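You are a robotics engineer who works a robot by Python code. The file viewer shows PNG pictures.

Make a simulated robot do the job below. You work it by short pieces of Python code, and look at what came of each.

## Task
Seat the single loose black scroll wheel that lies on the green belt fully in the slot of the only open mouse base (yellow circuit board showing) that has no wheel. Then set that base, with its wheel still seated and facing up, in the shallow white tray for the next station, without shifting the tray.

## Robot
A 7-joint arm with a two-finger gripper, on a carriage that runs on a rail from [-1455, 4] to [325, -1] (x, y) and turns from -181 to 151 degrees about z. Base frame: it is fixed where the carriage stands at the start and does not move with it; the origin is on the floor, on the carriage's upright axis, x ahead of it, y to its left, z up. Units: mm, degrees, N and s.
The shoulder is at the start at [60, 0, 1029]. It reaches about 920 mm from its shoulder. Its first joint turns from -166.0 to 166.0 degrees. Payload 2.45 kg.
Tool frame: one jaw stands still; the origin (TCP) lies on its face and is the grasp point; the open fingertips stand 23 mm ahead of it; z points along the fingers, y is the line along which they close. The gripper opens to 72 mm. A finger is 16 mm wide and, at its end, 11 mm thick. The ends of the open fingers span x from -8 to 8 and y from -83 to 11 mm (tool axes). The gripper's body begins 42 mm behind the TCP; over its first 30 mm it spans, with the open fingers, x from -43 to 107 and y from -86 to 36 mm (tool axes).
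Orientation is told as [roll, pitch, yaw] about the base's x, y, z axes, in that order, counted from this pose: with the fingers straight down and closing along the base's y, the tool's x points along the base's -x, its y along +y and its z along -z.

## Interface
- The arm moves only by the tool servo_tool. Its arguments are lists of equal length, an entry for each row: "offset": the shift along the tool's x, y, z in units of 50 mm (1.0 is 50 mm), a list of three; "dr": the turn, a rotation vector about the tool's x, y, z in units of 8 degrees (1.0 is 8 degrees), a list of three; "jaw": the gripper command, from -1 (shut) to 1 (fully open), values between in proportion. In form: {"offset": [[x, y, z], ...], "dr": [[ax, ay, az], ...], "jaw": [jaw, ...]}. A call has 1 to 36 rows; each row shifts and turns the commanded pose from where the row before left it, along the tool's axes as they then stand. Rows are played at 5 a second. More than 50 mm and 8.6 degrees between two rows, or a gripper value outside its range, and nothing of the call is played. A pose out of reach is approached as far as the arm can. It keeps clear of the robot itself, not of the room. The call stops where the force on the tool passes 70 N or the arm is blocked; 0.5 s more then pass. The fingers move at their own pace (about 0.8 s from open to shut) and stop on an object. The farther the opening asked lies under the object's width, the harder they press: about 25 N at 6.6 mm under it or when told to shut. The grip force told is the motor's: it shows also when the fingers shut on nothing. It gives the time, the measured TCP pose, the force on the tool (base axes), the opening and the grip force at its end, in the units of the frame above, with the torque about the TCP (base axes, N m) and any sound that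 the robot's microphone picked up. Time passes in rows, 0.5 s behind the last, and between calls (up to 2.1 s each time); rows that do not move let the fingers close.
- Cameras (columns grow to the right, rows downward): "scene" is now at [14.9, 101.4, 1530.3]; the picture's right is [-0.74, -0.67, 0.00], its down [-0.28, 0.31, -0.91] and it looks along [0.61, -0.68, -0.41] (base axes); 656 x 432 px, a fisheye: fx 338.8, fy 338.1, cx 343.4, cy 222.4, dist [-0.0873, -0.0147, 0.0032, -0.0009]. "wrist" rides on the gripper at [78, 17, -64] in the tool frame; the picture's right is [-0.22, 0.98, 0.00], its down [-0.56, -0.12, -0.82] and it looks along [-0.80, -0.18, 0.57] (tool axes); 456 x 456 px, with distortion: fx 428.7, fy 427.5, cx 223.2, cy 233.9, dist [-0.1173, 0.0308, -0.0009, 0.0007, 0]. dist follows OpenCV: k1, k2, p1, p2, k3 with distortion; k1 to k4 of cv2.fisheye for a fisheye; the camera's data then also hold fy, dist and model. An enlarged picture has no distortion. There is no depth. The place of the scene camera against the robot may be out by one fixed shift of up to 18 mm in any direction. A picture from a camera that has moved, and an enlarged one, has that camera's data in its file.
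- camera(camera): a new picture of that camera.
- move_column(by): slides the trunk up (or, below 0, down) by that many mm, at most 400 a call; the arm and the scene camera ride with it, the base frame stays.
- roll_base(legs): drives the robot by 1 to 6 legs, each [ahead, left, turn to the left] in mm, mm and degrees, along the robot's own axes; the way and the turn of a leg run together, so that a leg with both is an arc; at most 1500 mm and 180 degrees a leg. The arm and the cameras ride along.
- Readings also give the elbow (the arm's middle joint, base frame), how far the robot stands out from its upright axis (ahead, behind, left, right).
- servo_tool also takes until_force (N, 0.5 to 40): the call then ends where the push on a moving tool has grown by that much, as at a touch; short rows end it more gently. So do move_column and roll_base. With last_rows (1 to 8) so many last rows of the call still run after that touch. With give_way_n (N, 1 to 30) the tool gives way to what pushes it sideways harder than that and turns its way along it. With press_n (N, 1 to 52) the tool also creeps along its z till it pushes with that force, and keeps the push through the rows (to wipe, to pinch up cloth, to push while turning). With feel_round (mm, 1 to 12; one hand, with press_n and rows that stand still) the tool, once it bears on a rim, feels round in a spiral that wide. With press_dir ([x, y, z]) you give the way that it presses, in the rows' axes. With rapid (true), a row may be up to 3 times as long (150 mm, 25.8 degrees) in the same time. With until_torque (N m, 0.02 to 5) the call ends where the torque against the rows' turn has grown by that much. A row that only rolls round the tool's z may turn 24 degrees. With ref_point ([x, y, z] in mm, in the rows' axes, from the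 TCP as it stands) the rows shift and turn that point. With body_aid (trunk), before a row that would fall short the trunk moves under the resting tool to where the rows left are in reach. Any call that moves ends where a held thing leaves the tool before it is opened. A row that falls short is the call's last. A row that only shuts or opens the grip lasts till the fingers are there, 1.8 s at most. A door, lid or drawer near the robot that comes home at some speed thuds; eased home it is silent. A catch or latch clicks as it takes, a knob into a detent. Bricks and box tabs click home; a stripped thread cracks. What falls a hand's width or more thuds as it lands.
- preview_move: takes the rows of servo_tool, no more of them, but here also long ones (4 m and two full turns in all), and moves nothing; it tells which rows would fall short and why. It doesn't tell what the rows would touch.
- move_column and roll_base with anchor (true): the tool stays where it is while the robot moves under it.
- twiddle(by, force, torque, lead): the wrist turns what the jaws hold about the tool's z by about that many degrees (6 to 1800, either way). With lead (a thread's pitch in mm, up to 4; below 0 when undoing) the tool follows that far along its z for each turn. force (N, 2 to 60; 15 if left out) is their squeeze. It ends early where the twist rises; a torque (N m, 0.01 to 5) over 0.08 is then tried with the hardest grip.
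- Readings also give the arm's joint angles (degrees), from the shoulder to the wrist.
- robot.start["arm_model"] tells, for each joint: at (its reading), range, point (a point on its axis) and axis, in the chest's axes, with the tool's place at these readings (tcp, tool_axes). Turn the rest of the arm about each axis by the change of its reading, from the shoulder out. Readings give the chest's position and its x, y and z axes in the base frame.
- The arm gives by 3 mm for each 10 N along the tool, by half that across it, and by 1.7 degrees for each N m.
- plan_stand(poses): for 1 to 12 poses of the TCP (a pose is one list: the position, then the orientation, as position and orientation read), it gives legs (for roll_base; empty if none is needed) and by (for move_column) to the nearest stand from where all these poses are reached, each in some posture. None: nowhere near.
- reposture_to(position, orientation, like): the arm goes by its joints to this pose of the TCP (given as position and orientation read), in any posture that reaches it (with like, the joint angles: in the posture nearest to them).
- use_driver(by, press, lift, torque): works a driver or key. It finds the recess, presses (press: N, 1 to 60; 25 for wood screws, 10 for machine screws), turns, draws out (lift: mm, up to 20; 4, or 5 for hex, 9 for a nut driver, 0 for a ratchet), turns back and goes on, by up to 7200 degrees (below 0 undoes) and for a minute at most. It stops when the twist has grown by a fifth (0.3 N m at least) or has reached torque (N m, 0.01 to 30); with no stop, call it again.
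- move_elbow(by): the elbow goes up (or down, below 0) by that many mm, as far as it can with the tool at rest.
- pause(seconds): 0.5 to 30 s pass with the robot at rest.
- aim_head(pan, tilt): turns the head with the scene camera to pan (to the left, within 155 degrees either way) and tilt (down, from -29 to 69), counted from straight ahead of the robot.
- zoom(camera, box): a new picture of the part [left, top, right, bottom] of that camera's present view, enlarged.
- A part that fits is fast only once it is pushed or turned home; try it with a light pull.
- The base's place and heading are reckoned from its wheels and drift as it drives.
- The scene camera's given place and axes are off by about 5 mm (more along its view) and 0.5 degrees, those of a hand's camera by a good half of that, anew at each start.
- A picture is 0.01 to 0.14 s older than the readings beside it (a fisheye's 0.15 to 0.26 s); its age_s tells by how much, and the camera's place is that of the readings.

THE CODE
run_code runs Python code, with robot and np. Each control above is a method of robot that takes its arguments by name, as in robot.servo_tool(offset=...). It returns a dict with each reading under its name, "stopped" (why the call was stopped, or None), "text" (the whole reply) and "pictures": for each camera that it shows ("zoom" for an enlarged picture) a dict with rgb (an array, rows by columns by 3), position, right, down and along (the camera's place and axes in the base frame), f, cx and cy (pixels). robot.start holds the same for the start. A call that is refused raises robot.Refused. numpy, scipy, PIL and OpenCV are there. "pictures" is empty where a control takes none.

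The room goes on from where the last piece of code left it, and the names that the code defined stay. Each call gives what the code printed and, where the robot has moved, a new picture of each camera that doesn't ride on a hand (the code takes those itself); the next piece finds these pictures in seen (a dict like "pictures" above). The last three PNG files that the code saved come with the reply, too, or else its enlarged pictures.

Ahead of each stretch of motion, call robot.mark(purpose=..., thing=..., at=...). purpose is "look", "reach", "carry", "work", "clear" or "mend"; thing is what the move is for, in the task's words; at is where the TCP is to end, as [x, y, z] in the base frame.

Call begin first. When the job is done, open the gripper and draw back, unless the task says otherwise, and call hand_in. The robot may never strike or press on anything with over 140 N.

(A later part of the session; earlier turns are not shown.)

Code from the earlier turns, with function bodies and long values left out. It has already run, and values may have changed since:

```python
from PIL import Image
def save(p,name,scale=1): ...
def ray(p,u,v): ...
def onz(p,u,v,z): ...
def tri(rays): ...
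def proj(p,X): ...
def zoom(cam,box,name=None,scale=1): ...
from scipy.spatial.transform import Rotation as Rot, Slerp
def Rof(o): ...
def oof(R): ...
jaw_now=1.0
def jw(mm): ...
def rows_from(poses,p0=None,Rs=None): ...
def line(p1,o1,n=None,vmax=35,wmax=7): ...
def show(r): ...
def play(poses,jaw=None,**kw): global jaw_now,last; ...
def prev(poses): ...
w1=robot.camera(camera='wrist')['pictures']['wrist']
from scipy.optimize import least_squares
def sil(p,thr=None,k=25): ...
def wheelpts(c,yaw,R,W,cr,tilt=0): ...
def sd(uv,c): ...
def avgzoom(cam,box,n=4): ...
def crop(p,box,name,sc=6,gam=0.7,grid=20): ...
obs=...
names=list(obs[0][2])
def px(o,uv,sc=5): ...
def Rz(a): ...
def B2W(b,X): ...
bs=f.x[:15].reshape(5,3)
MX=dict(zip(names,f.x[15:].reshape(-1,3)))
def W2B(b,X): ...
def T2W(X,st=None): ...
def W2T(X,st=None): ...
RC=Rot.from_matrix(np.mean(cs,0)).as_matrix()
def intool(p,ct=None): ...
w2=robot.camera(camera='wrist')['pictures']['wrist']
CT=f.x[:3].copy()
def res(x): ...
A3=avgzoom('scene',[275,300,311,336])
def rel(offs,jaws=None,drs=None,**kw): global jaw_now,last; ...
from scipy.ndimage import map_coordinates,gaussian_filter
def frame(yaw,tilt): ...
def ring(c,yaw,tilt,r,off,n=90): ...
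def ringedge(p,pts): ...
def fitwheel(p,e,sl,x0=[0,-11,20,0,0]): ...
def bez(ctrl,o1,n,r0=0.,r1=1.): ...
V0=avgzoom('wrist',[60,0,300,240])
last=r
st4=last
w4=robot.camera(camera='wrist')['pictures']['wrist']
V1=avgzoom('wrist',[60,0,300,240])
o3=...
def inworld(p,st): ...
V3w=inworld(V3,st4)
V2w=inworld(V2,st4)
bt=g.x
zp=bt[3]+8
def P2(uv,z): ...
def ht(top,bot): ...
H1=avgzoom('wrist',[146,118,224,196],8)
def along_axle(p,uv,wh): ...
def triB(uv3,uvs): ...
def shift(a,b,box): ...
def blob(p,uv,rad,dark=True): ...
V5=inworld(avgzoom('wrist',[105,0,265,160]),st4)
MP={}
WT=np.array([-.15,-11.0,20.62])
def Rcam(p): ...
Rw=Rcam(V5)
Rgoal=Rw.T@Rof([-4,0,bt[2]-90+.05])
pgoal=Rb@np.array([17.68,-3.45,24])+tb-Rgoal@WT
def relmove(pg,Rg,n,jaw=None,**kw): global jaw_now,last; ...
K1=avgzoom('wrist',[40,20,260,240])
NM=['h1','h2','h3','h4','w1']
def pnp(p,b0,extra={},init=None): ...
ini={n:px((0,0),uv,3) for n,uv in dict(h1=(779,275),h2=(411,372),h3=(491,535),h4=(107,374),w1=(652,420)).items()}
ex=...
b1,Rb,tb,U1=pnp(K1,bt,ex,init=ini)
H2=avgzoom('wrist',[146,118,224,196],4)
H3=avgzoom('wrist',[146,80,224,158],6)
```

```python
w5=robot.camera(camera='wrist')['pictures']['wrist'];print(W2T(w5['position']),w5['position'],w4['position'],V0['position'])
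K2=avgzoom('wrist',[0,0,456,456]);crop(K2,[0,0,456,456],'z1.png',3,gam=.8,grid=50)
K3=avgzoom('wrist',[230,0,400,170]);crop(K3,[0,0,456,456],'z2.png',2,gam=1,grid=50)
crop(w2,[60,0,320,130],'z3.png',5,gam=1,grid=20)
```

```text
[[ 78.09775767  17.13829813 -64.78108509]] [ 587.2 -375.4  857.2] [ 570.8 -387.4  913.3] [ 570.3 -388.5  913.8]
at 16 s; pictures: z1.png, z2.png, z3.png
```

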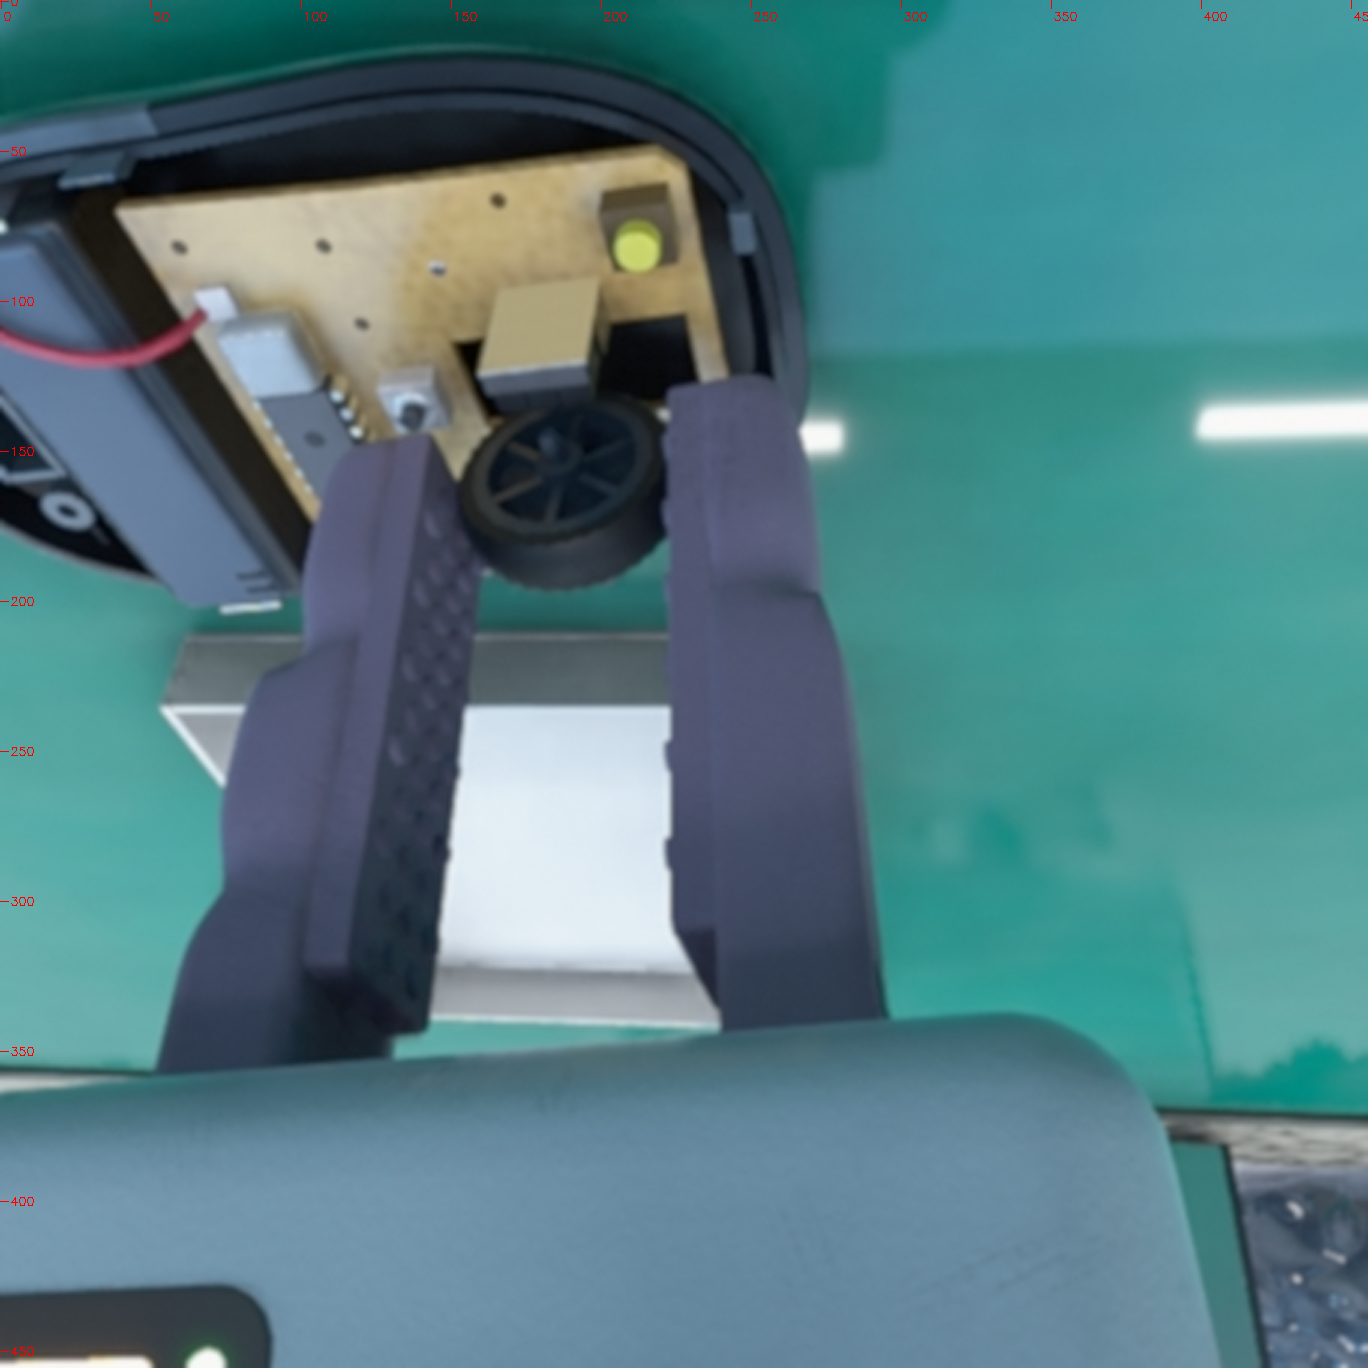

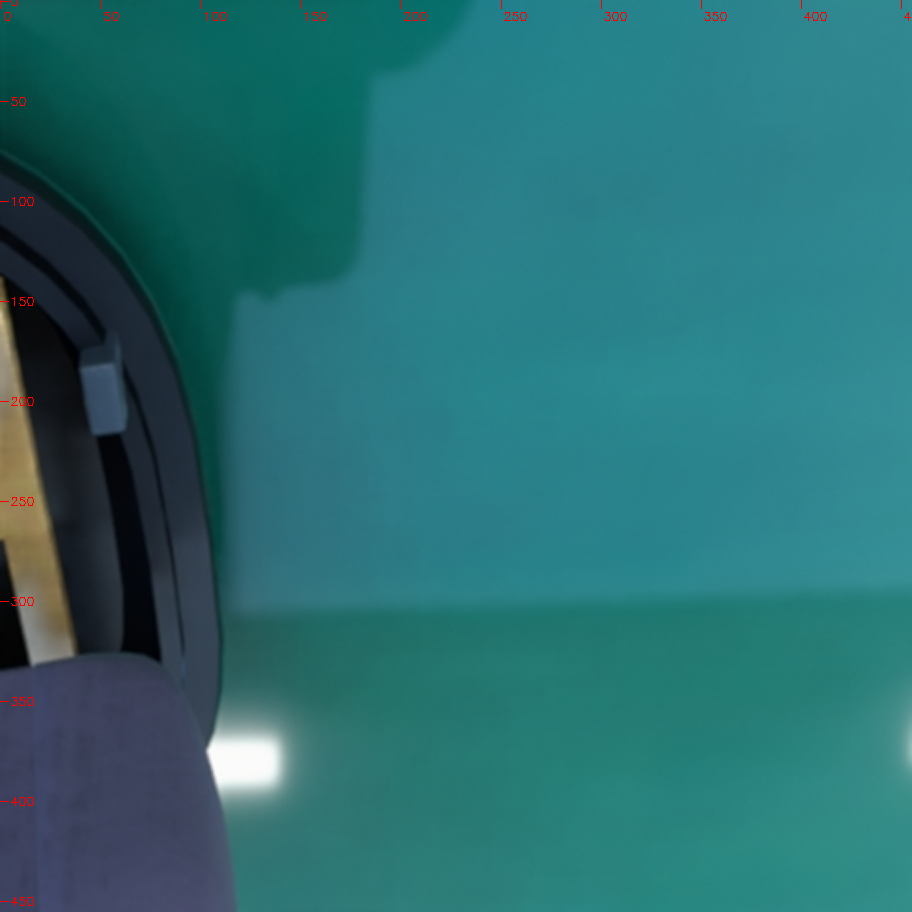

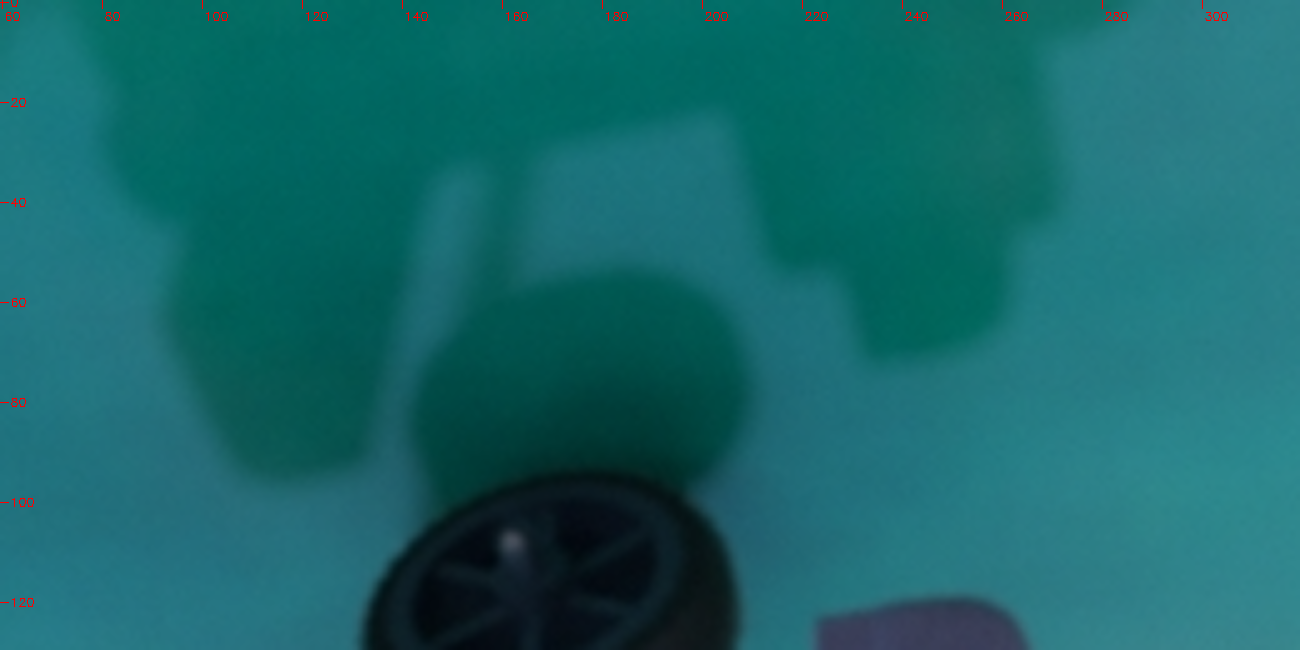

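```python
def edgepts(p,a,b,n=25,half=5,ch=None,sign=0):
    im=p['rgb'].astype(float);g=gaussian_filter(im.sum(2) if ch is None else im@np.array(ch,float),.8)
    a=np.array(a,float);b=np.array(b,float);t=(b-a)/np.linalg.norm(b-a);nn=np.array([-t[1],t[0]]);out=[]
    for u in np.linspace(0,1,n):
        s_=np.arange(-half,half+.01,.1);L=a+(b-a)*u+np.outer(s_,nn);v=np.gradient(map_coordinates(g,[L[:,1],L[:,0]],order=3,mode='nearest'))
        out.append(L[np.argmax(np.abs(v) if sign==0 else sign*v)])
    return np.array(out)
def linedir(p,pts,z):
    X=np.array([onz(p,*q,z) for q in pts]);c=np.polyfit(X[:,1],X[:,0],1);return round(np.degrees(np.arctan(-c[0])),2),round(np.polyval(c,-420),1),round(np.std(X[:,0]-np.polyval(c,X[:,1])),2)
def lamp(p,boxes):
    g=p['rgb'][...,0].astype(float);out=[]
    for (u0,u1,v0,v1) in boxes:
        for u in range(u0,u1,3):
            c=np.clip(g[v0:v1,u]-140,0,60);out.append((u,(c*np.arange(v0,v1)).sum()/c.sum()))
    return np.array(out)
w4w=inworld(w4,0);K2w=inworld(K2,0);K1w=inworld(K1,0);V1w=inworld(V1,0)
print('lamp',linedir(w4w,lamp(w4,[(3,48,140,165),(388,452,105,130)]),150),linedir(K2w,lamp(K2,[(270,278,135,158),(404,454,128,152)]),150),linedir(inworld(w2,0),lamp(w2,[(118,135,175,198),(280,350,150,175)]),150),linedir(inworld(w1,0),lamp(w1,[(80,158,160,192),(280,355,128,160)]),150))
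print('belt edge',linedir(w4w,np.r_[edgepts(w4,(3,329),(48,328),ch=[-1,1,0],sign=-1),edgepts(w4,(145,325),(222,321),ch=[-1,1,0],sign=-1),edgepts(w4,(300,316),(452,305),ch=[-1,1,0],sign=-1)],750),
  linedir(K2w,np.r_[edgepts(K2,(3,356),(30,357),ch=[-1,1,0],sign=-1),edgepts(K2,(390,369),(452,371),ch=[-1,1,0],sign=-1)],750))
print('tray near',linedir(K1w,np.r_[edgepts(K1,(30,447),(78,447)),edgepts(K1,(242,446),(375,446))],764),'far',linedir(w4w,edgepts(w4,(158,289),(218,286),half=2,ch=[1,0,0],sign=-1),764))
print('pcb edge',linedir(V5,edgepts(V5,(10,57),(290,8),half=6,sign=1),zp),linedir(K1w,edgepts(K1,(5,90),(365,54),sign=1),758))
crop(V1,[60,280,120,350],'z1.png',12,gam=1,grid=10);crop(K1,[0,370,100,456],'z2.png',8,gam=1,grid=10);crop(V5,[0,0,456,456],'z3.png',3,gam=.6,grid=50)
```

```text
lamp (np.float64(-0.06), np.float64(1244.7), np.float64(0.14)) (np.float64(0.46), np.float64(1248.1), np.float64(0.23)) (np.float64(0.02), np.float64(1252.6), np.float64(0.42)) (np.float64(0.02), np.float64(1252.3), np.float64(0.54))
belt edge (np.float64(0.2), np.float64(943.5), np.float64(0.26)) (np.float64(0.62), np.float64(947.5), np.float64(0.29))
tray near (np.float64(-0.28), np.float64(721.6), np.float64(0.03)) far (np.float64(0.03), np.float64(848.8), np.float64(0.11))
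pcb edge (np.float64(3.14), np.float64(643.6), np.float64(0.08)) (np.float64(2.62), np.float64(644.5), np.float64(0.11))
at 16 s; pictures: z1.png, z2.png, z3.png
```

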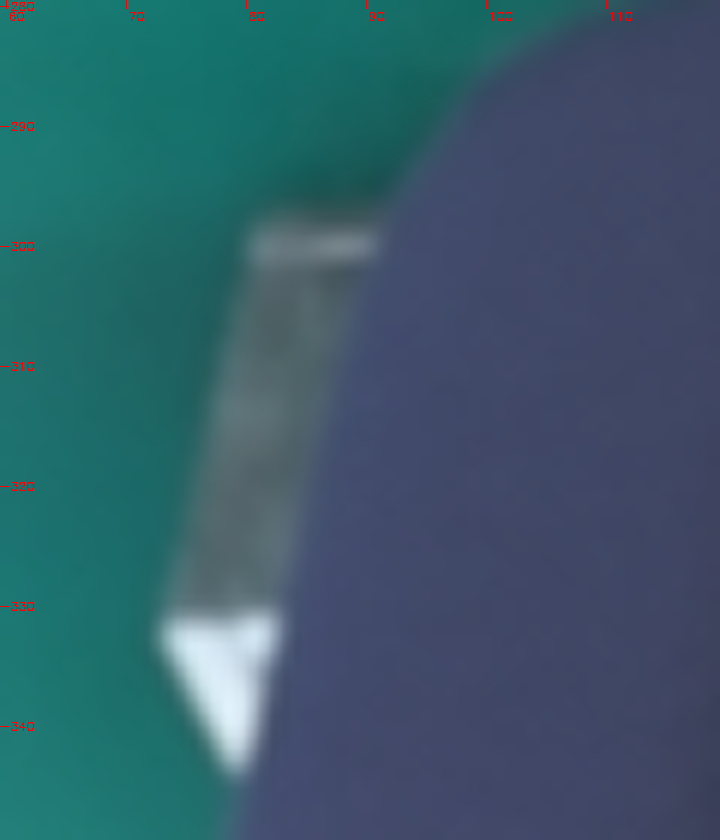

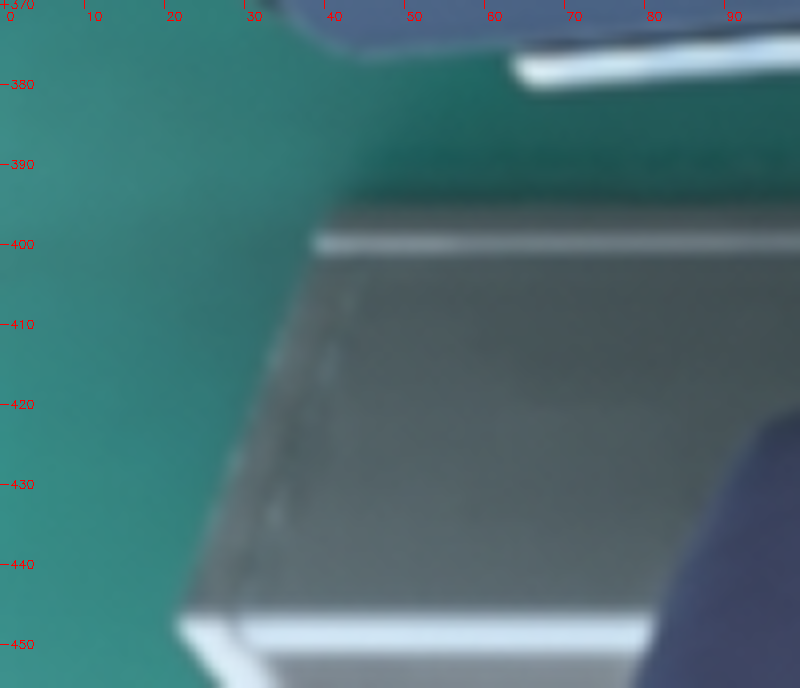

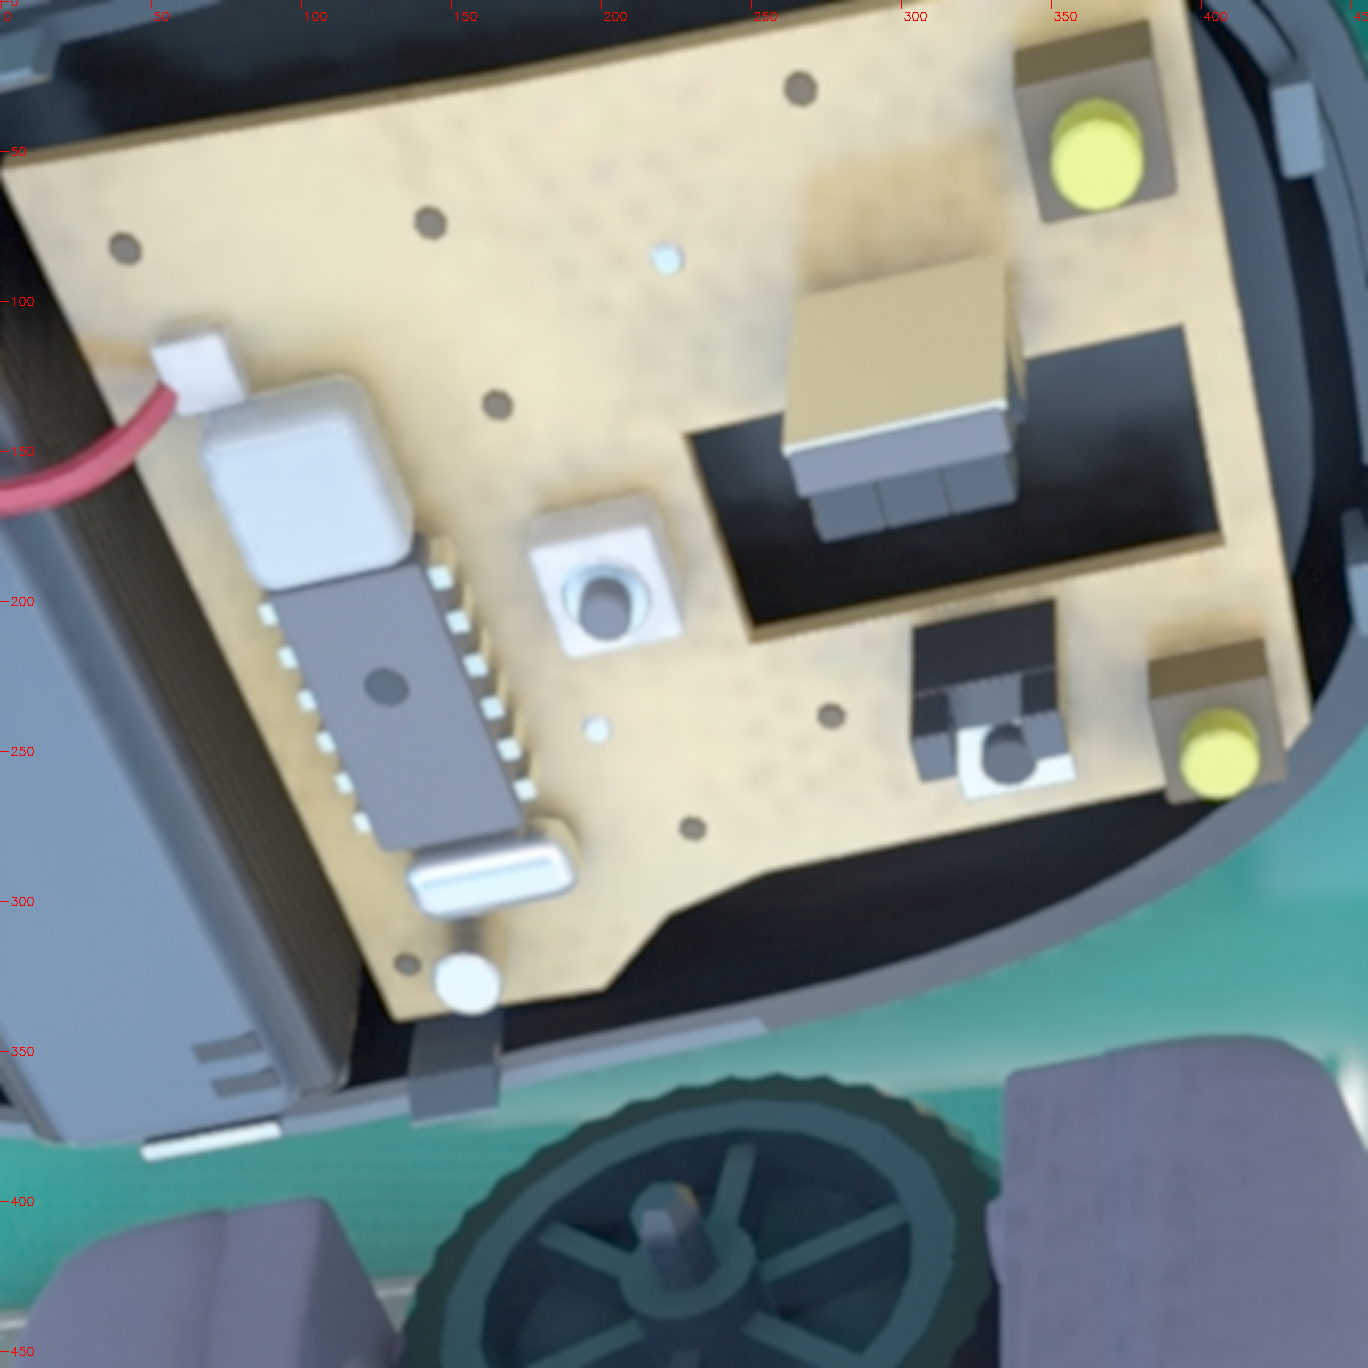

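```python
def pert(p,d):
    q=dict(p);R=Rot.from_rotvec(d[3:],degrees=True).as_matrix()
    q['position']=np.array(p['position'])+d[:3]
    for k in ('right','down','along'): q[k]=R@np.array(p[k])
    return q
ZB=750.35
def trayc(t,i,j,top,ins=0): return np.array([t[0],t[1],ZB+top])+Rz(t[2])@np.array([i*(t[3]/2-ins),j*(t[4]/2-ins),0])
lampV=lamp(w4,[(3,48,140,165),(388,452,105,130)]);lampK=lamp(K2,[(270,278,135,158),(404,454,128,152)])
beV=np.r_[edgepts(w4,(3,329),(48,328),ch=[-1,1,0],sign=-1),edgepts(w4,(145,325),(222,321),ch=[-1,1,0],sign=-1),edgepts(w4,(300,316),(452,305),ch=[-1,1,0],sign=-1)][::4]
beK=np.r_[edgepts(K2,(3,356),(30,357),ch=[-1,1,0],sign=-1),edgepts(K2,(390,369),(452,371),ch=[-1,1,0],sign=-1)][::4]
def ld(p,pts,z):
    X=np.array([onz(p,*q,z) for q in pts]);c=np.polyfit(X[:,1],X[:,0],1);return np.degrees(np.arctan(-c[0])),np.polyval(c,-420)
o5={n:px((0,0),uv,3) for n,uv in dict(ysL=(1098,165),ysR=(1220,764),btn=(606,616),chip=(386,687),cap=(467,984),h1=(800.7,88.8),h2=(430.8,222.9),h3=(497.7,405.3),h4=(125.1,248.7),h5=(692,828),w1=(666.9,258.6),etf=(1006,400),etr=(782,446),ebf=(1005,253),srR=(750,643)).items()}
oV3={n:px((0,0),o3[n],3) for n in ('bossL','bossR')}
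def res(x,v=False):
    dS=x[:6];dV=x[6:12];t=x[12:18];b=x[18:22];bo=x[22:34].reshape(4,3);X=dict(zip(names,x[34:].reshape(-1,3)));r=[]
    for i,(p,o,d) in enumerate(obs):
        bb=b if i==0 else np.r_[bo[i-1],b[3]]
        r.append((proj(pert(p,dS),B2W(bb,[X[n] for n in d]))-np.array([px(o,d[n]) for n in d])).ravel()/.3)
    r.append((proj(pert(V5,dV),B2W(b,[X[n] for n in o5]))-np.array(list(o5.values()))).ravel()/.5)
    r.append((proj(pert(V3w,dV),B2W(b,[X[n] for n in oV3]))-np.array(list(oV3.values()))).ravel()/.5)
    r.append((proj(pert(A3,dS),[trayc(t,1,-1,t[5]),trayc(t,-1,-1,t[5]),trayc(t,-1,1,t[5]),trayc(t,-1,-1,0),trayc(t,-1,1,0)])-[px((130,170),uv,3) for uv in [(410,21),(935,378),(471,687),(939,450),(476,757)]]).ravel()/.5)
    r.append((proj(pert(V1w,dV),[trayc(t,-1,-1,t[5]),trayc(t,-1,-1,0)])-[(72.3,330.7),(80.8,297.2)]).ravel()/.5)
    r.append((proj(pert(w4w,dV),[trayc(t,1,-1,t[5])])-[(152.5,288.8)]).ravel()/.6)
    r.append(np.array([ld(pert(w4w,dV),lampV[::3],150)[0]/.1,ld(pert(w4w,dV),beV,750)[0]/.2]))
    r.append(np.r_[dS[:3]/12,dS[3:]/.5,dV[:3]/1,dV[3:]/.3])
    r.append(20*np.array([X['btn'][0],X['bossL'][1]+X['bossR'][1],X['ysL'][1]+X['ysR'][1]]+[(X[n][2]-8) for n in ['h1','h2','h3','h4','h5','srR','ebf']]))
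    return np.concatenate(r)
x0=np.r_[np.zeros(12),[787,-430,-.5,130,90,14],bt,bs[1:].ravel(),np.array([MX[n] for n in names]).ravel()]
f=least_squares(res,x0,loss='soft_l1');sg=np.sqrt(np.diag(np.linalg.pinv(f.jac.T@f.jac)))
np.set_printoptions(suppress=True)
print(np.abs(f.fun).mean());print('dS',f.x[:6].round(2),'dV',f.x[6:12].round(2),'tray',f.x[12:18].round(2),'base',f.x[18:22].round(2),sg[6:22].round(2))
MX2=dict(zip(names,f.x[34:].reshape(-1,3)));fx=f.x.copy()
print('scale',np.linalg.norm(MX2['ysL']-MX2['bossR'])/np.linalg.norm(MX['ysL']-MX['bossR']),np.linalg.norm(MX2['h1']-MX2['h4'])/np.linalg.norm(MP['h1']-MP['h4']))
for n in names: print(n,MX2[n].round(2))
```

```text
0.5880469893913478
dS [  9.46  -1.75 -16.49   0.2   -0.42   0.29] dV [-0.05  0.01  0.61  0.11 -0.05  0.12] tray [ 785.13 -427.26   -0.56  129.69   89.37   13.35] base [ 664.26 -417.43   96.19  752.47] [1.   1.   1.17 0.11 0.15 0.15 2.09 1.41 0.19 1.25 0.9  0.24 1.49 1.16
 0.17 1.07]
scale 0.9776710278162825 0.9780369271146732
ysL [27.72 15.58 13.24]
ysR [ 27.71 -15.58  12.99]
btn [ 0.   -0.94 12.53]
chip [-12.18  -2.95  11.49]
cap [-14.76 -21.53  11.24]
conn [-15.35  13.52   9.64]
h1 [15.27 18.98  8.01]
h2 [-2.66 16.99  8.  ]
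h3 [-2.67  8.01  8.  ]
h4 [-16.63  18.96   8.01]
h5 [ -0.76 -16.89   7.99]
w1 [ 7.24 13.    8.08]
bossL [-51.62  14.04   6.84]
bossR [-51.6  -14.04   6.74]
etf [22.13  9.29 18.9 ]
etr [12.1   9.7  19.79]
ebf [22.22  9.78  7.98]
srR [ 5.6  -6.75  8.01]
at 16 s; pictures: none, as the robot has not moved
```

```python
dV=fx[6:12];bt2=fx[18:22];TR=fx[12:18];zp=bt2[3]+8
V2c=pert(V2w,dV);V5c=pert(V5,dV)
def P2(uv,z): return W2B(bt2,onz(V2c,*px((0,0),uv,3),zp+z))[0].round(2)
def ht(top,bot):
    b=P2(bot,0);g=least_squares(lambda z:(W2B(bt2,onz(V2c,*px((0,0),top,3),zp+z[0]))[0]-b)[:2],[5]);return g.x[0].round(2)
MP={}
for n,uv in dict(srL=(124,533),sfL=(1155,305),sfR=(1241,762),srR=(266,965),ebr=(357,257),ebf=(785,163),fbr=(597,927),fbf=(892,866)).items(): MP[n]=P2(uv,0);print(n,MP[n])
he=(ht((786,463),(785,163))+ht((334,562),(357,257)))/2;hf=ht((898,1100),(892,866));print(he,hf,ht((595,1067),(597,927)),ht((893,1008),(892,866)))
for n,uv in dict(etr=(334,562),etf=(786,463)).items(): MP[n]=P2(uv,he)
for n,uv in dict(sir=(414,753),sk1=(546,724),sk2=(679,696),sif=(812,665)).items(): MP[n]=P2(uv,he-.5);print(n,MP[n])
for uv in [(670,1146),(820,1116),(617,1248),(920,1187)]: print(uv,P2(uv,hf))
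for n in NM: MP[n]=W2B(bt2,onz(V5c,*o5[n],zp))[0]
MP['chip']=MX2['chip'];MP['ysL']=MX2['ysL']
ex.update(chip=px((0,0),(391,778),3),ysL=px((0,0),(1073,382),3))
b1,Rb,tb,U1=pnp(K1,bt2,init=ini)
b1,Rb,tb,U1=pnp(K1,bt2,ex,init=ini)
exH={n:px((0,0),uv,3) for n,uv in dict(ebr=(308,178),ebf=(912,97),etr=(186,683),etf=(832,604),sir=(320,917),sif=(878,857),srR=(232,1008),srL=(5,487)).items()}
def pnp6(obsl,Rb,tb):
    def res(x):
        R=Rb@Rot.from_rotvec(x[3:],degrees=True).as_matrix()
        return np.concatenate([wt*(proj(intool(p),np.array([MP[n] for n in d])@R.T+tb+x[:3])-np.array(list(d.values()))).ravel() for p,d,wt in obsl])
    g=least_squares(res,np.zeros(6));R=Rb@Rot.from_rotvec(g.x[3:],degrees=True).as_matrix();t=tb+g.x[:3]
    print('6dof',g.x.round(2),np.abs(g.fun).mean().round(2),'wheel in base',(R.T@(WT-t)).round(2),(R.T@[1,0,0]).round(3));return R,t
R6,t6=pnp6([(K1,U1,3),(K1,ex,1),(H3,exH,.5)],Rb,tb)
for n,uv in dict(sir=(414,753),sif=(812,665),etr=(334,562),etf=(786,463)).items():
    o,d=ray(V2c,*px((0,0),uv,3));o2,d2=ray(intool(H3),*exH[n]);print(n,tri([(W2B(bt2,o)[0],d@Rz(bt2[2])),(R6.T@(o2-t6),R6.T@d2)])[0].round(2))
# camera K from tray + far lines
def res(d):
    return np.r_[(proj(pert(K1w,d),[trayc(TR,-1,-1,TR[5]),trayc(TR,-1,-1,0)])-[(21.3,446.3),(40.8,395)]).ravel()/.5,ld(pert(K2w,d),lampK[::2],150)[0]/.1,ld(pert(K2w,d),beK,750)[0]/.2,(ld(pert(K2w,d),lampK[::2],150)[1]-ld(pert(w4w,dV),lampV[::3],150)[1])/3,(ld(pert(K2w,d),beK,ZB)[1]-ld(pert(w4w,dV),beV,ZB)[1])/1,d[:3]/1,d[3:]/.3]
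g=least_squares(res,np.zeros(6));print(g.x.round(2),g.fun.round(1));dK=g.x
q=pert(K1w,dK);Rw=Rcam(q);print('base world now',Rot.from_matrix(Rw@R6).as_euler('xyz',degrees=True).round(2),'fork now',(Rw@(R6@MP['fbf']+t6-CT)+q['position']).round(2),'was',B2W(bt2,MP['fbf']).round(2))
```

```text
srL [5.33 4.64 8.  ]
sfL [29.75  4.72  8.  ]
sfR [29.73 -6.98  8.  ]
srR [ 5.38 -7.04  8.  ]
ebr [12.41  9.84  8.  ]
ebf [22.29  9.8   8.  ]
fbr [13.58 -7.84  8.  ]
fbf [20.98 -7.83  8.  ]
11.985 9.28 5.62 5.69
sir [12.64  4.77 19.49]
sk1 [15.67  4.8  19.49]
sk2 [18.69  4.8  19.49]
sif [21.71  4.87 19.49]
(670, 1146) [15.45 -7.85 17.28]
(820, 1116) [19.09 -7.84 17.28]
(617, 1248) [ 13.54 -10.32  17.28]
(920, 1187) [ 21.   -10.28  17.28]
base [ 665.58 -417.8    95.22  753.32] res 0.05 0.11 wheel in base [17.08 -4.51 20.7 ] axle [-0.024  1.     0.003] ori [-3.99  0.17  6.6 ]
base [ 665.71 -417.89   95.29  753.05] res 0.36 1.14 wheel in base [17.18 -4.41 20.97] axle [-0.023  1.     0.003] ori [-3.99  0.17  6.6 ]
6dof [ 0.02 -0.06 -0.01  0.19  0.18 -0.15] 0.4 wheel in base [17.18 -4.32 21.03] [-0.026  1.    -0.   ]
sir [12.82  5.2  20.14]
sif [21.91  5.57 20.59]
etr [12.36 10.12 20.4 ]
etf [22.32 10.03 20.19]
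[-0.14  0.93 -0.71  0.13 -0.05 -0.27] [ 0.7 -0.5 -0.6  0.3  0.7 -0.5  0.6 -0.5 -0.1  0.9 -0.7  0.4 -0.2 -0.9]
base world now [ 0.12  0.06 94.87] fork now [ 671.48 -395.57  760.3 ] was [[ 669.78 -395.73  760.47]]
at 16 s; pictures: none, as the robot has not moved
```

```python
def wheelpath(pts,Rb,tb,dyaw=0,jaws=None,**kw):
    poses=[];n=len(pts)
    for i,X in enumerate(pts):
        Q=Rot.from_rotvec(Rb[:,2]*dyaw*min(1,(i+1)/2),degrees=True).as_matrix()
        poses.append((Rb@np.array(X,float)+tb-Q@WT,Q))
    off,dr=rows_from(poses,np.zeros(3),np.eye(3))
    return poses[-1][0],(lambda: rel(np.array(off)*50,jaws,np.array(dr)*8,**kw))
def look(b0,name='z1.png'):
    K=avgzoom('wrist',[40,20,260,240]);H=avgzoom('wrist',[146,100,224,178],6);H2=avgzoom('wrist',[146,118,224,196],4)
    try: print('wheel shift',shift(H1,H2,[100,220,380,340]))
    except Exception as e: print('no match')
    crop(K,[0,0,456,456],'z1.png',2,gam=.6,grid=50);crop(H,[0,0,456,456],'z2.png',2,gam=.5,grid=50)
    return K,H,H2
def predicted(K,Rb,tb,pg,dyaw=0):
    Q=Rot.from_rotvec(Rb[:,2]*dyaw,degrees=True).as_matrix()
    return {n:proj(intool(K),Q.T@(Rb@MP[n]+tb-pg))[0] for n in NM}
b1,Rb,tb,U1=pnp(K1,bt2,ex,init=ini)
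pg,go=wheelpath([(17.2,-3.6,20.8),(17.2,-3.05,20.2),(17.2,-3.0,19.4),(17.2,-3.0,18.9)],Rb,tb,-1.35)
robot.mark(purpose='work',thing='scroll wheel into the slot of the mouse base',at=T2W(pg)[0].round(1).tolist())
r=go()
K,H,H2=look(b1);b2,Rb2,tb2,U=pnp(K,b1,init=predicted(K,Rb,tb,pg,-1.35))
```

```text
base [ 665.71 -417.89   95.29  753.05] res 0.36 1.14 wheel in base [17.18 -4.41 20.97] axle [-0.023  1.     0.003] ori [-3.99  0.17  6.6 ]
{'stopped': None, 't': 17.2, 'position': [665.9, -390.0, 791.9], 'orientation': [-4.0, 0.2, 5.1], 'ft_force': [-0.8, 0.6, 0.7], 'torque': [0.01, 0.0, 0.01], 'finger_gap': 21.9, 'grip_force': 12.7, 'joint angles': [45.8, 52.0, -1.1, 102.6, -11.2, 25.9, -54.0], 'elbow': [545.8, -250.2, 1247.6]}
wheel shift (0.962, array([-0.01,  0.08], dtype=float32))
base [ 665.01 -418.87   95.18  753.24] res 0.06 0.11 wheel in base [17.06 -2.47 19.34] axle [-0.     1.     0.004] ori [-3.98  0.2   5.19]
at 17 s; pictures: scene, z1.png, z2.png
```

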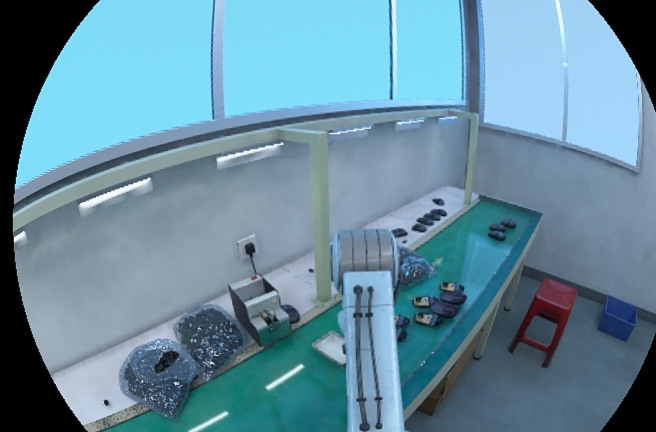

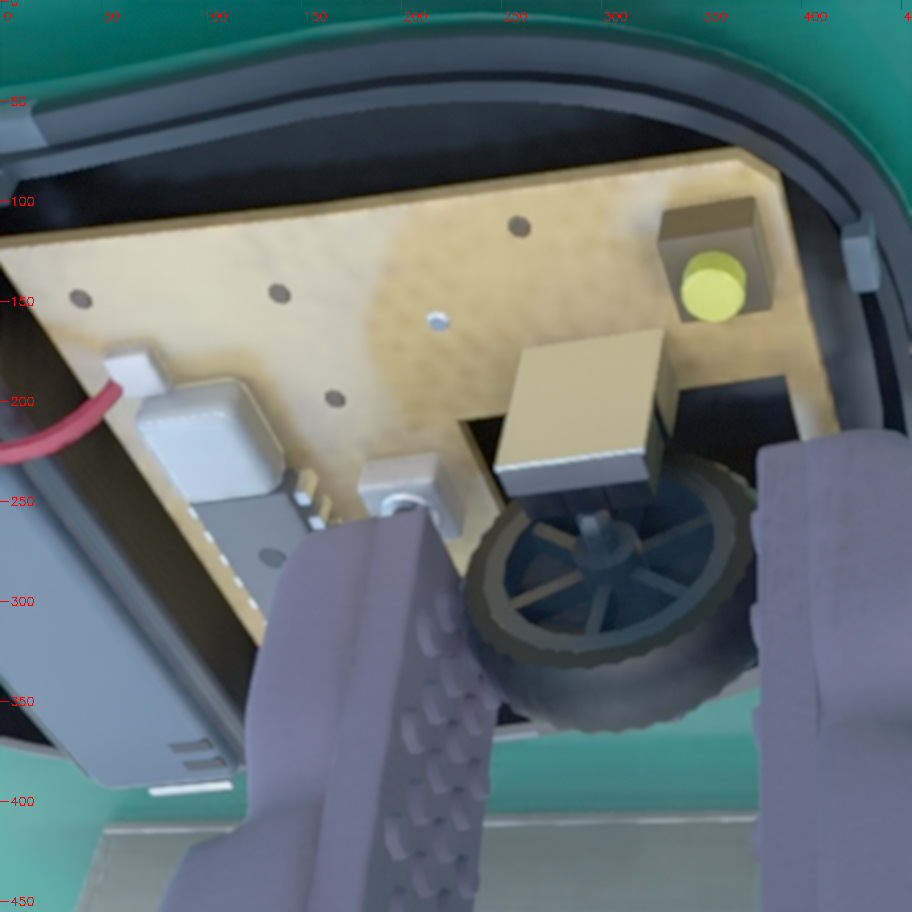

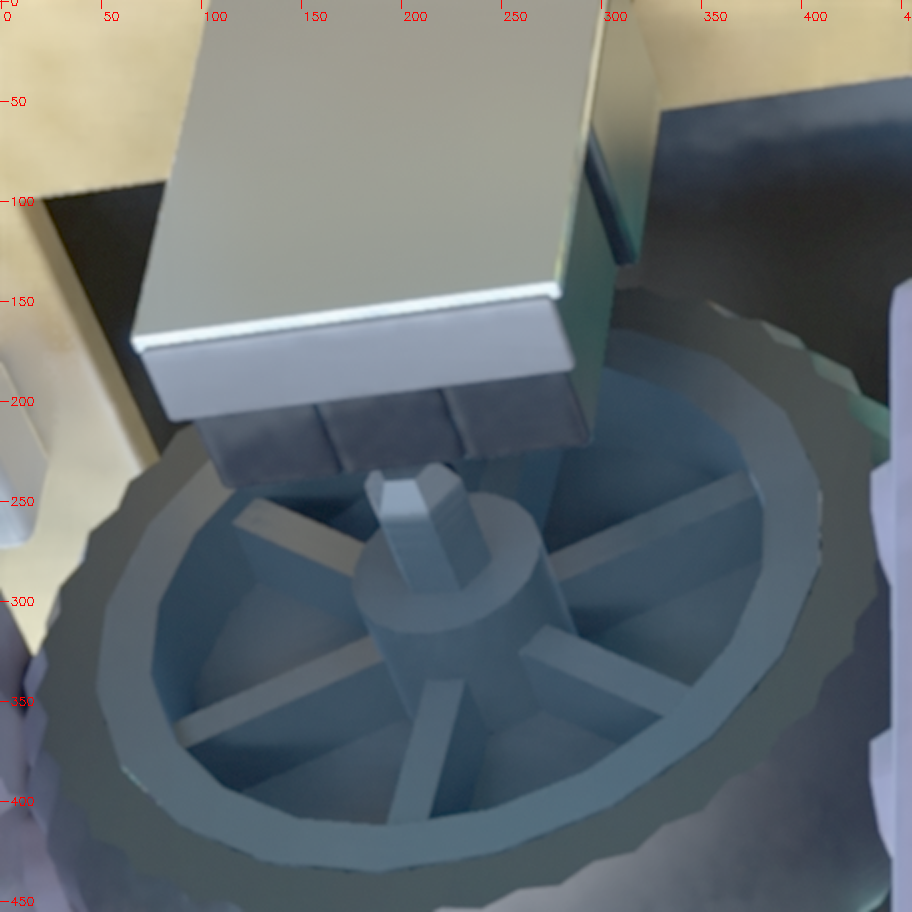

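```python
Rb,tb=Rb2,tb2
pg,go=wheelpath([(17.15,-2.9,18.5),(17.2,-2.95,17.2),(17.2,-2.95,15.9),(17.2,-2.95,15.0)],Rb,tb,0,until_force=3)
robot.mark(purpose='work',thing='scroll wheel into the slot of the mouse base',at=T2W(pg)[0].round(1).tolist())
r=go()
K,H,H2=look(b1);b2,Rb2,tb2,U=pnp(K,b1,init=predicted(K,Rb,tb,pg))
```

```text
{'stopped': "stopped in row 4: the force on the tool changed by as much as was asked; the commanded pose now lies on the row's line, as far along as the tool got", 't': 18.5, 'position': [667.0, -390.4, 788.9], 'orientation': [-4.0, 0.2, 5.1], 'ft_force': [0.0, 0.2, 0.2], 'torque': [-0.03, 0.0, -0.01], 'finger_gap': 21.9, 'grip_force': 12.7, 'joint angles': [45.8, 52.3, -1.1, 102.4, -11.2, 25.8, -54.0], 'elbow': [551.3, -249.9, 1244.6]}
wheel shift (0.943, array([0.01, 0.14], dtype=float32))
base [ 658.68 -412.93   98.81  763.33] res 5.17 9.51 wheel in base [ 10.39 -10.53   5.99] axle [0.061 0.998 0.002] ori [-4.03  0.12  5.31]
at 18 s; pictures: scene, z1.png, z2.png
```

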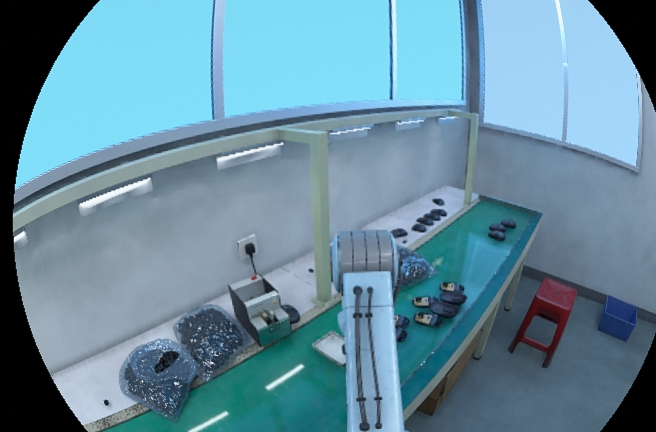

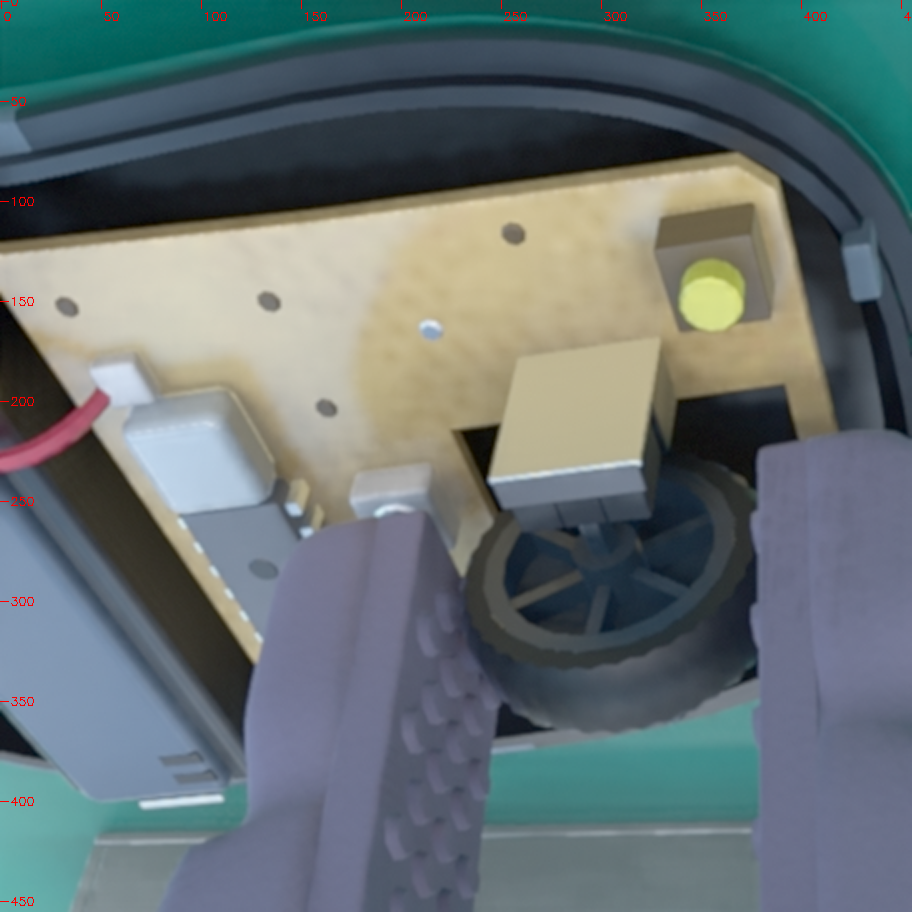

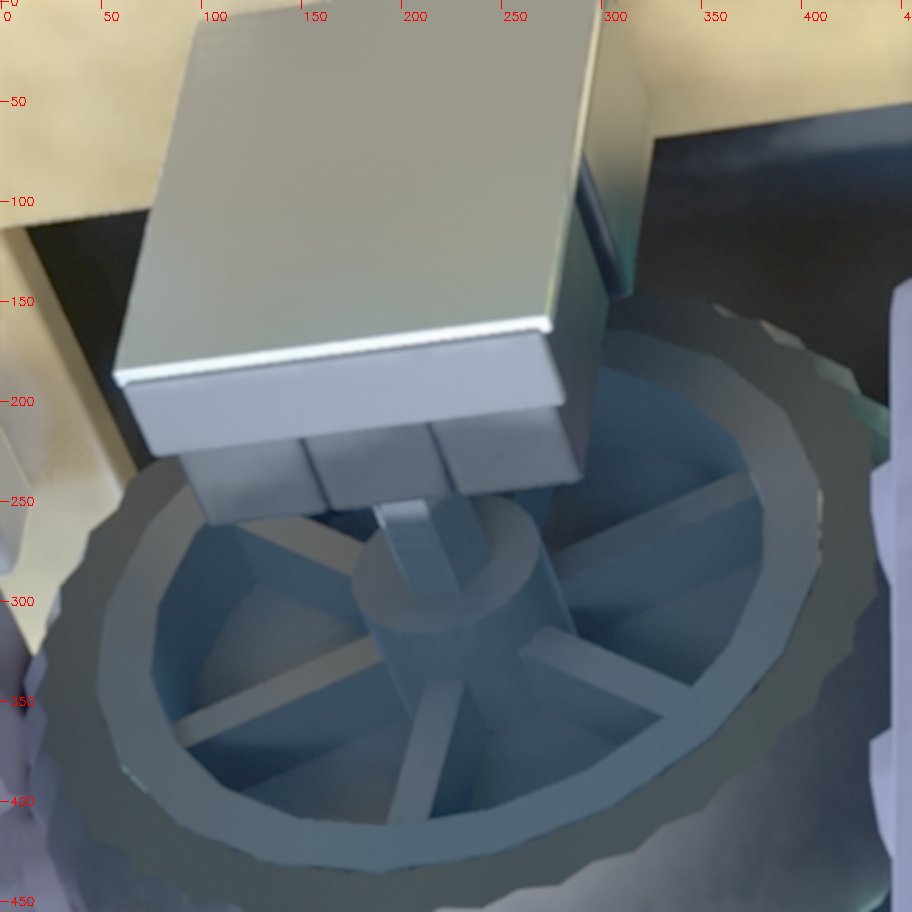

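```python
def findmarks(K,guess):
    g=K['rgb'][...,:2].sum(2).astype(float);D=gaussian_filter(g,9)-gaussian_filter(g,2.5)
    P=np.array([guess[n] for n in NM[:4]]);best=None
    for du in range(-40,41,2):
        for dv in range(-40,41,2):
            v=map_coordinates(D,[P[:,1]+dv,P[:,0]+du],order=1);sc=v.min()+.3*v.mean()
            if best is None or sc>best[0]: best=(sc,du,dv)
    return {n:guess[n]+np.array(best[1:]) for n in NM}
b2,Rb2,tb2,U=pnp(K,b1,init=findmarks(K,predicted(K,Rb,tb,pg)))
exH={n:px((0,0),uv,2) for n,uv in dict(ebr=(197,20),etr=(113,373),etf=(548,315),sir=(209,526),sif=(585,479)).items()}
R6,t6=pnp6([(K,U,3),(H,exH,.5)],Rb2,tb2)
print(last['text'])
```

```text
base [ 665.56 -418.02   95.28  752.28] res 0.08 0.2 wheel in base [16.72 -3.48 17.03] axle [-0.     1.     0.002] ori [-4.03  0.12  5.31]
6dof [-0.01 -0.04  0.06  0.08  0.07 -0.06] 0.35 wheel in base [16.75 -3.43 17.11] [-0.002  1.     0.001]
t: 18.5
position: [667.0, -390.4, 788.9]
orientation: [-4.0, 0.2, 5.1]
ft_force: [0.0, 0.2, 0.2]
torque: [-0.03, 0.0, -0.01]
finger_gap: 21.9
grip_force: 12.7
joint angles: [45.8, 52.3, -1.1, 102.4, -11.2, 25.8, -54.0]
elbow: [551.3, -249.9, 1244.6]
joints allow a turn about the tool's z of: [310.0, -160.0]
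trunk travel left (down, up): [-512.0, 78.0]
robot x, y, heading: [249.0, 0.9, -0.3]
stands out: [481.0, 1916.0, 219.0, 465.0]
chest position: [250.4, -0.4, 1029.3]
chest axes: [[1.0, -0.0015, 0.0], [0.0015, 1.0, 0.0], [0.0, 0.0, 1.0]]
head pan, tilt: [-48.0, 24.4]
stopped in row 4: the force on the tool changed by as much as was asked; the commanded pose now lies on the row's line, as far along as the tool got
at 18 s; pictures: none, as the robot has not moved
```

```python
Rb,tb=Rb2,tb2
pg,go=wheelpath([(17.15,-3.15,16.7),(17.15,-3.1,15.9),(17.15,-3.1,15.25),(17.15,-3.1,15.25),(17.15,-3.1,15.25)],Rb,tb,0)
robot.mark(purpose='work',thing='scroll wheel into the slot of the mouse base',at=T2W(pg)[0].round(1).tolist())
r=go();print(r['text'])
K,H,H2=look(b1);b2,Rb2,tb2,U=pnp(K,b1,init=findmarks(K,predicted(K,Rb,tb,pg)))
```

```text
{'stopped': None, 't': 19.5, 'position': [665.7, -389.3, 789.2], 'orientation': [-4.0, 0.2, 5.1], 'ft_force': [-0.1, 0.5, -0.3], 'torque': [-0.02, -0.01, -0.02], 'finger_gap': 21.9, 'grip_force': 12.1, 'joint angles': [45.8, 52.4, -1.1, 102.5, -11.1, 25.6, -53.9], 'elbow': [551.3, -249.9, 1244.6]}
t: 19.5
position: [665.7, -389.3, 789.2]
orientation: [-4.0, 0.2, 5.1]
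ft_force: [-0.1, 0.5, -0.3]
mean force: [-0.28, -0.39, 0.17]
torque: [-0.02, -0.01, -0.02]
finger_gap: 21.9
grip_force: 12.1
joint angles: [45.8, 52.4, -1.1, 102.5, -11.1, 25.6, -53.9]
elbow: [551.3, -249.9, 1244.6]
joints allow a turn about the tool's z of: [310.0, -160.0]
trunk travel left (down, up): [-512.0, 78.0]
robot x, y, heading: [249.0, 0.9, -0.3]
stands out: [480.0, 1916.0, 219.0, 465.0]
chest position: [250.4, -0.5, 1029.3]
chest axes: [[1.0, -0.0015, 0.0], [0.0015, 1.0, 0.0], [0.0, 0.0, 1.0]]
head pan, tilt: [-48.0, 24.4]
wheel shift (0.927, array([0.05, 0.17], dtype=float32))
base [ 666.25 -417.87   95.24  751.78] res 0.07 0.14 wheel in base [17.38 -2.98 16.01] axle [-0.     1.     0.003] ori [-4.05  0.15  5.24]
at 20 s; pictures: scene, z1.png, z2.png
```

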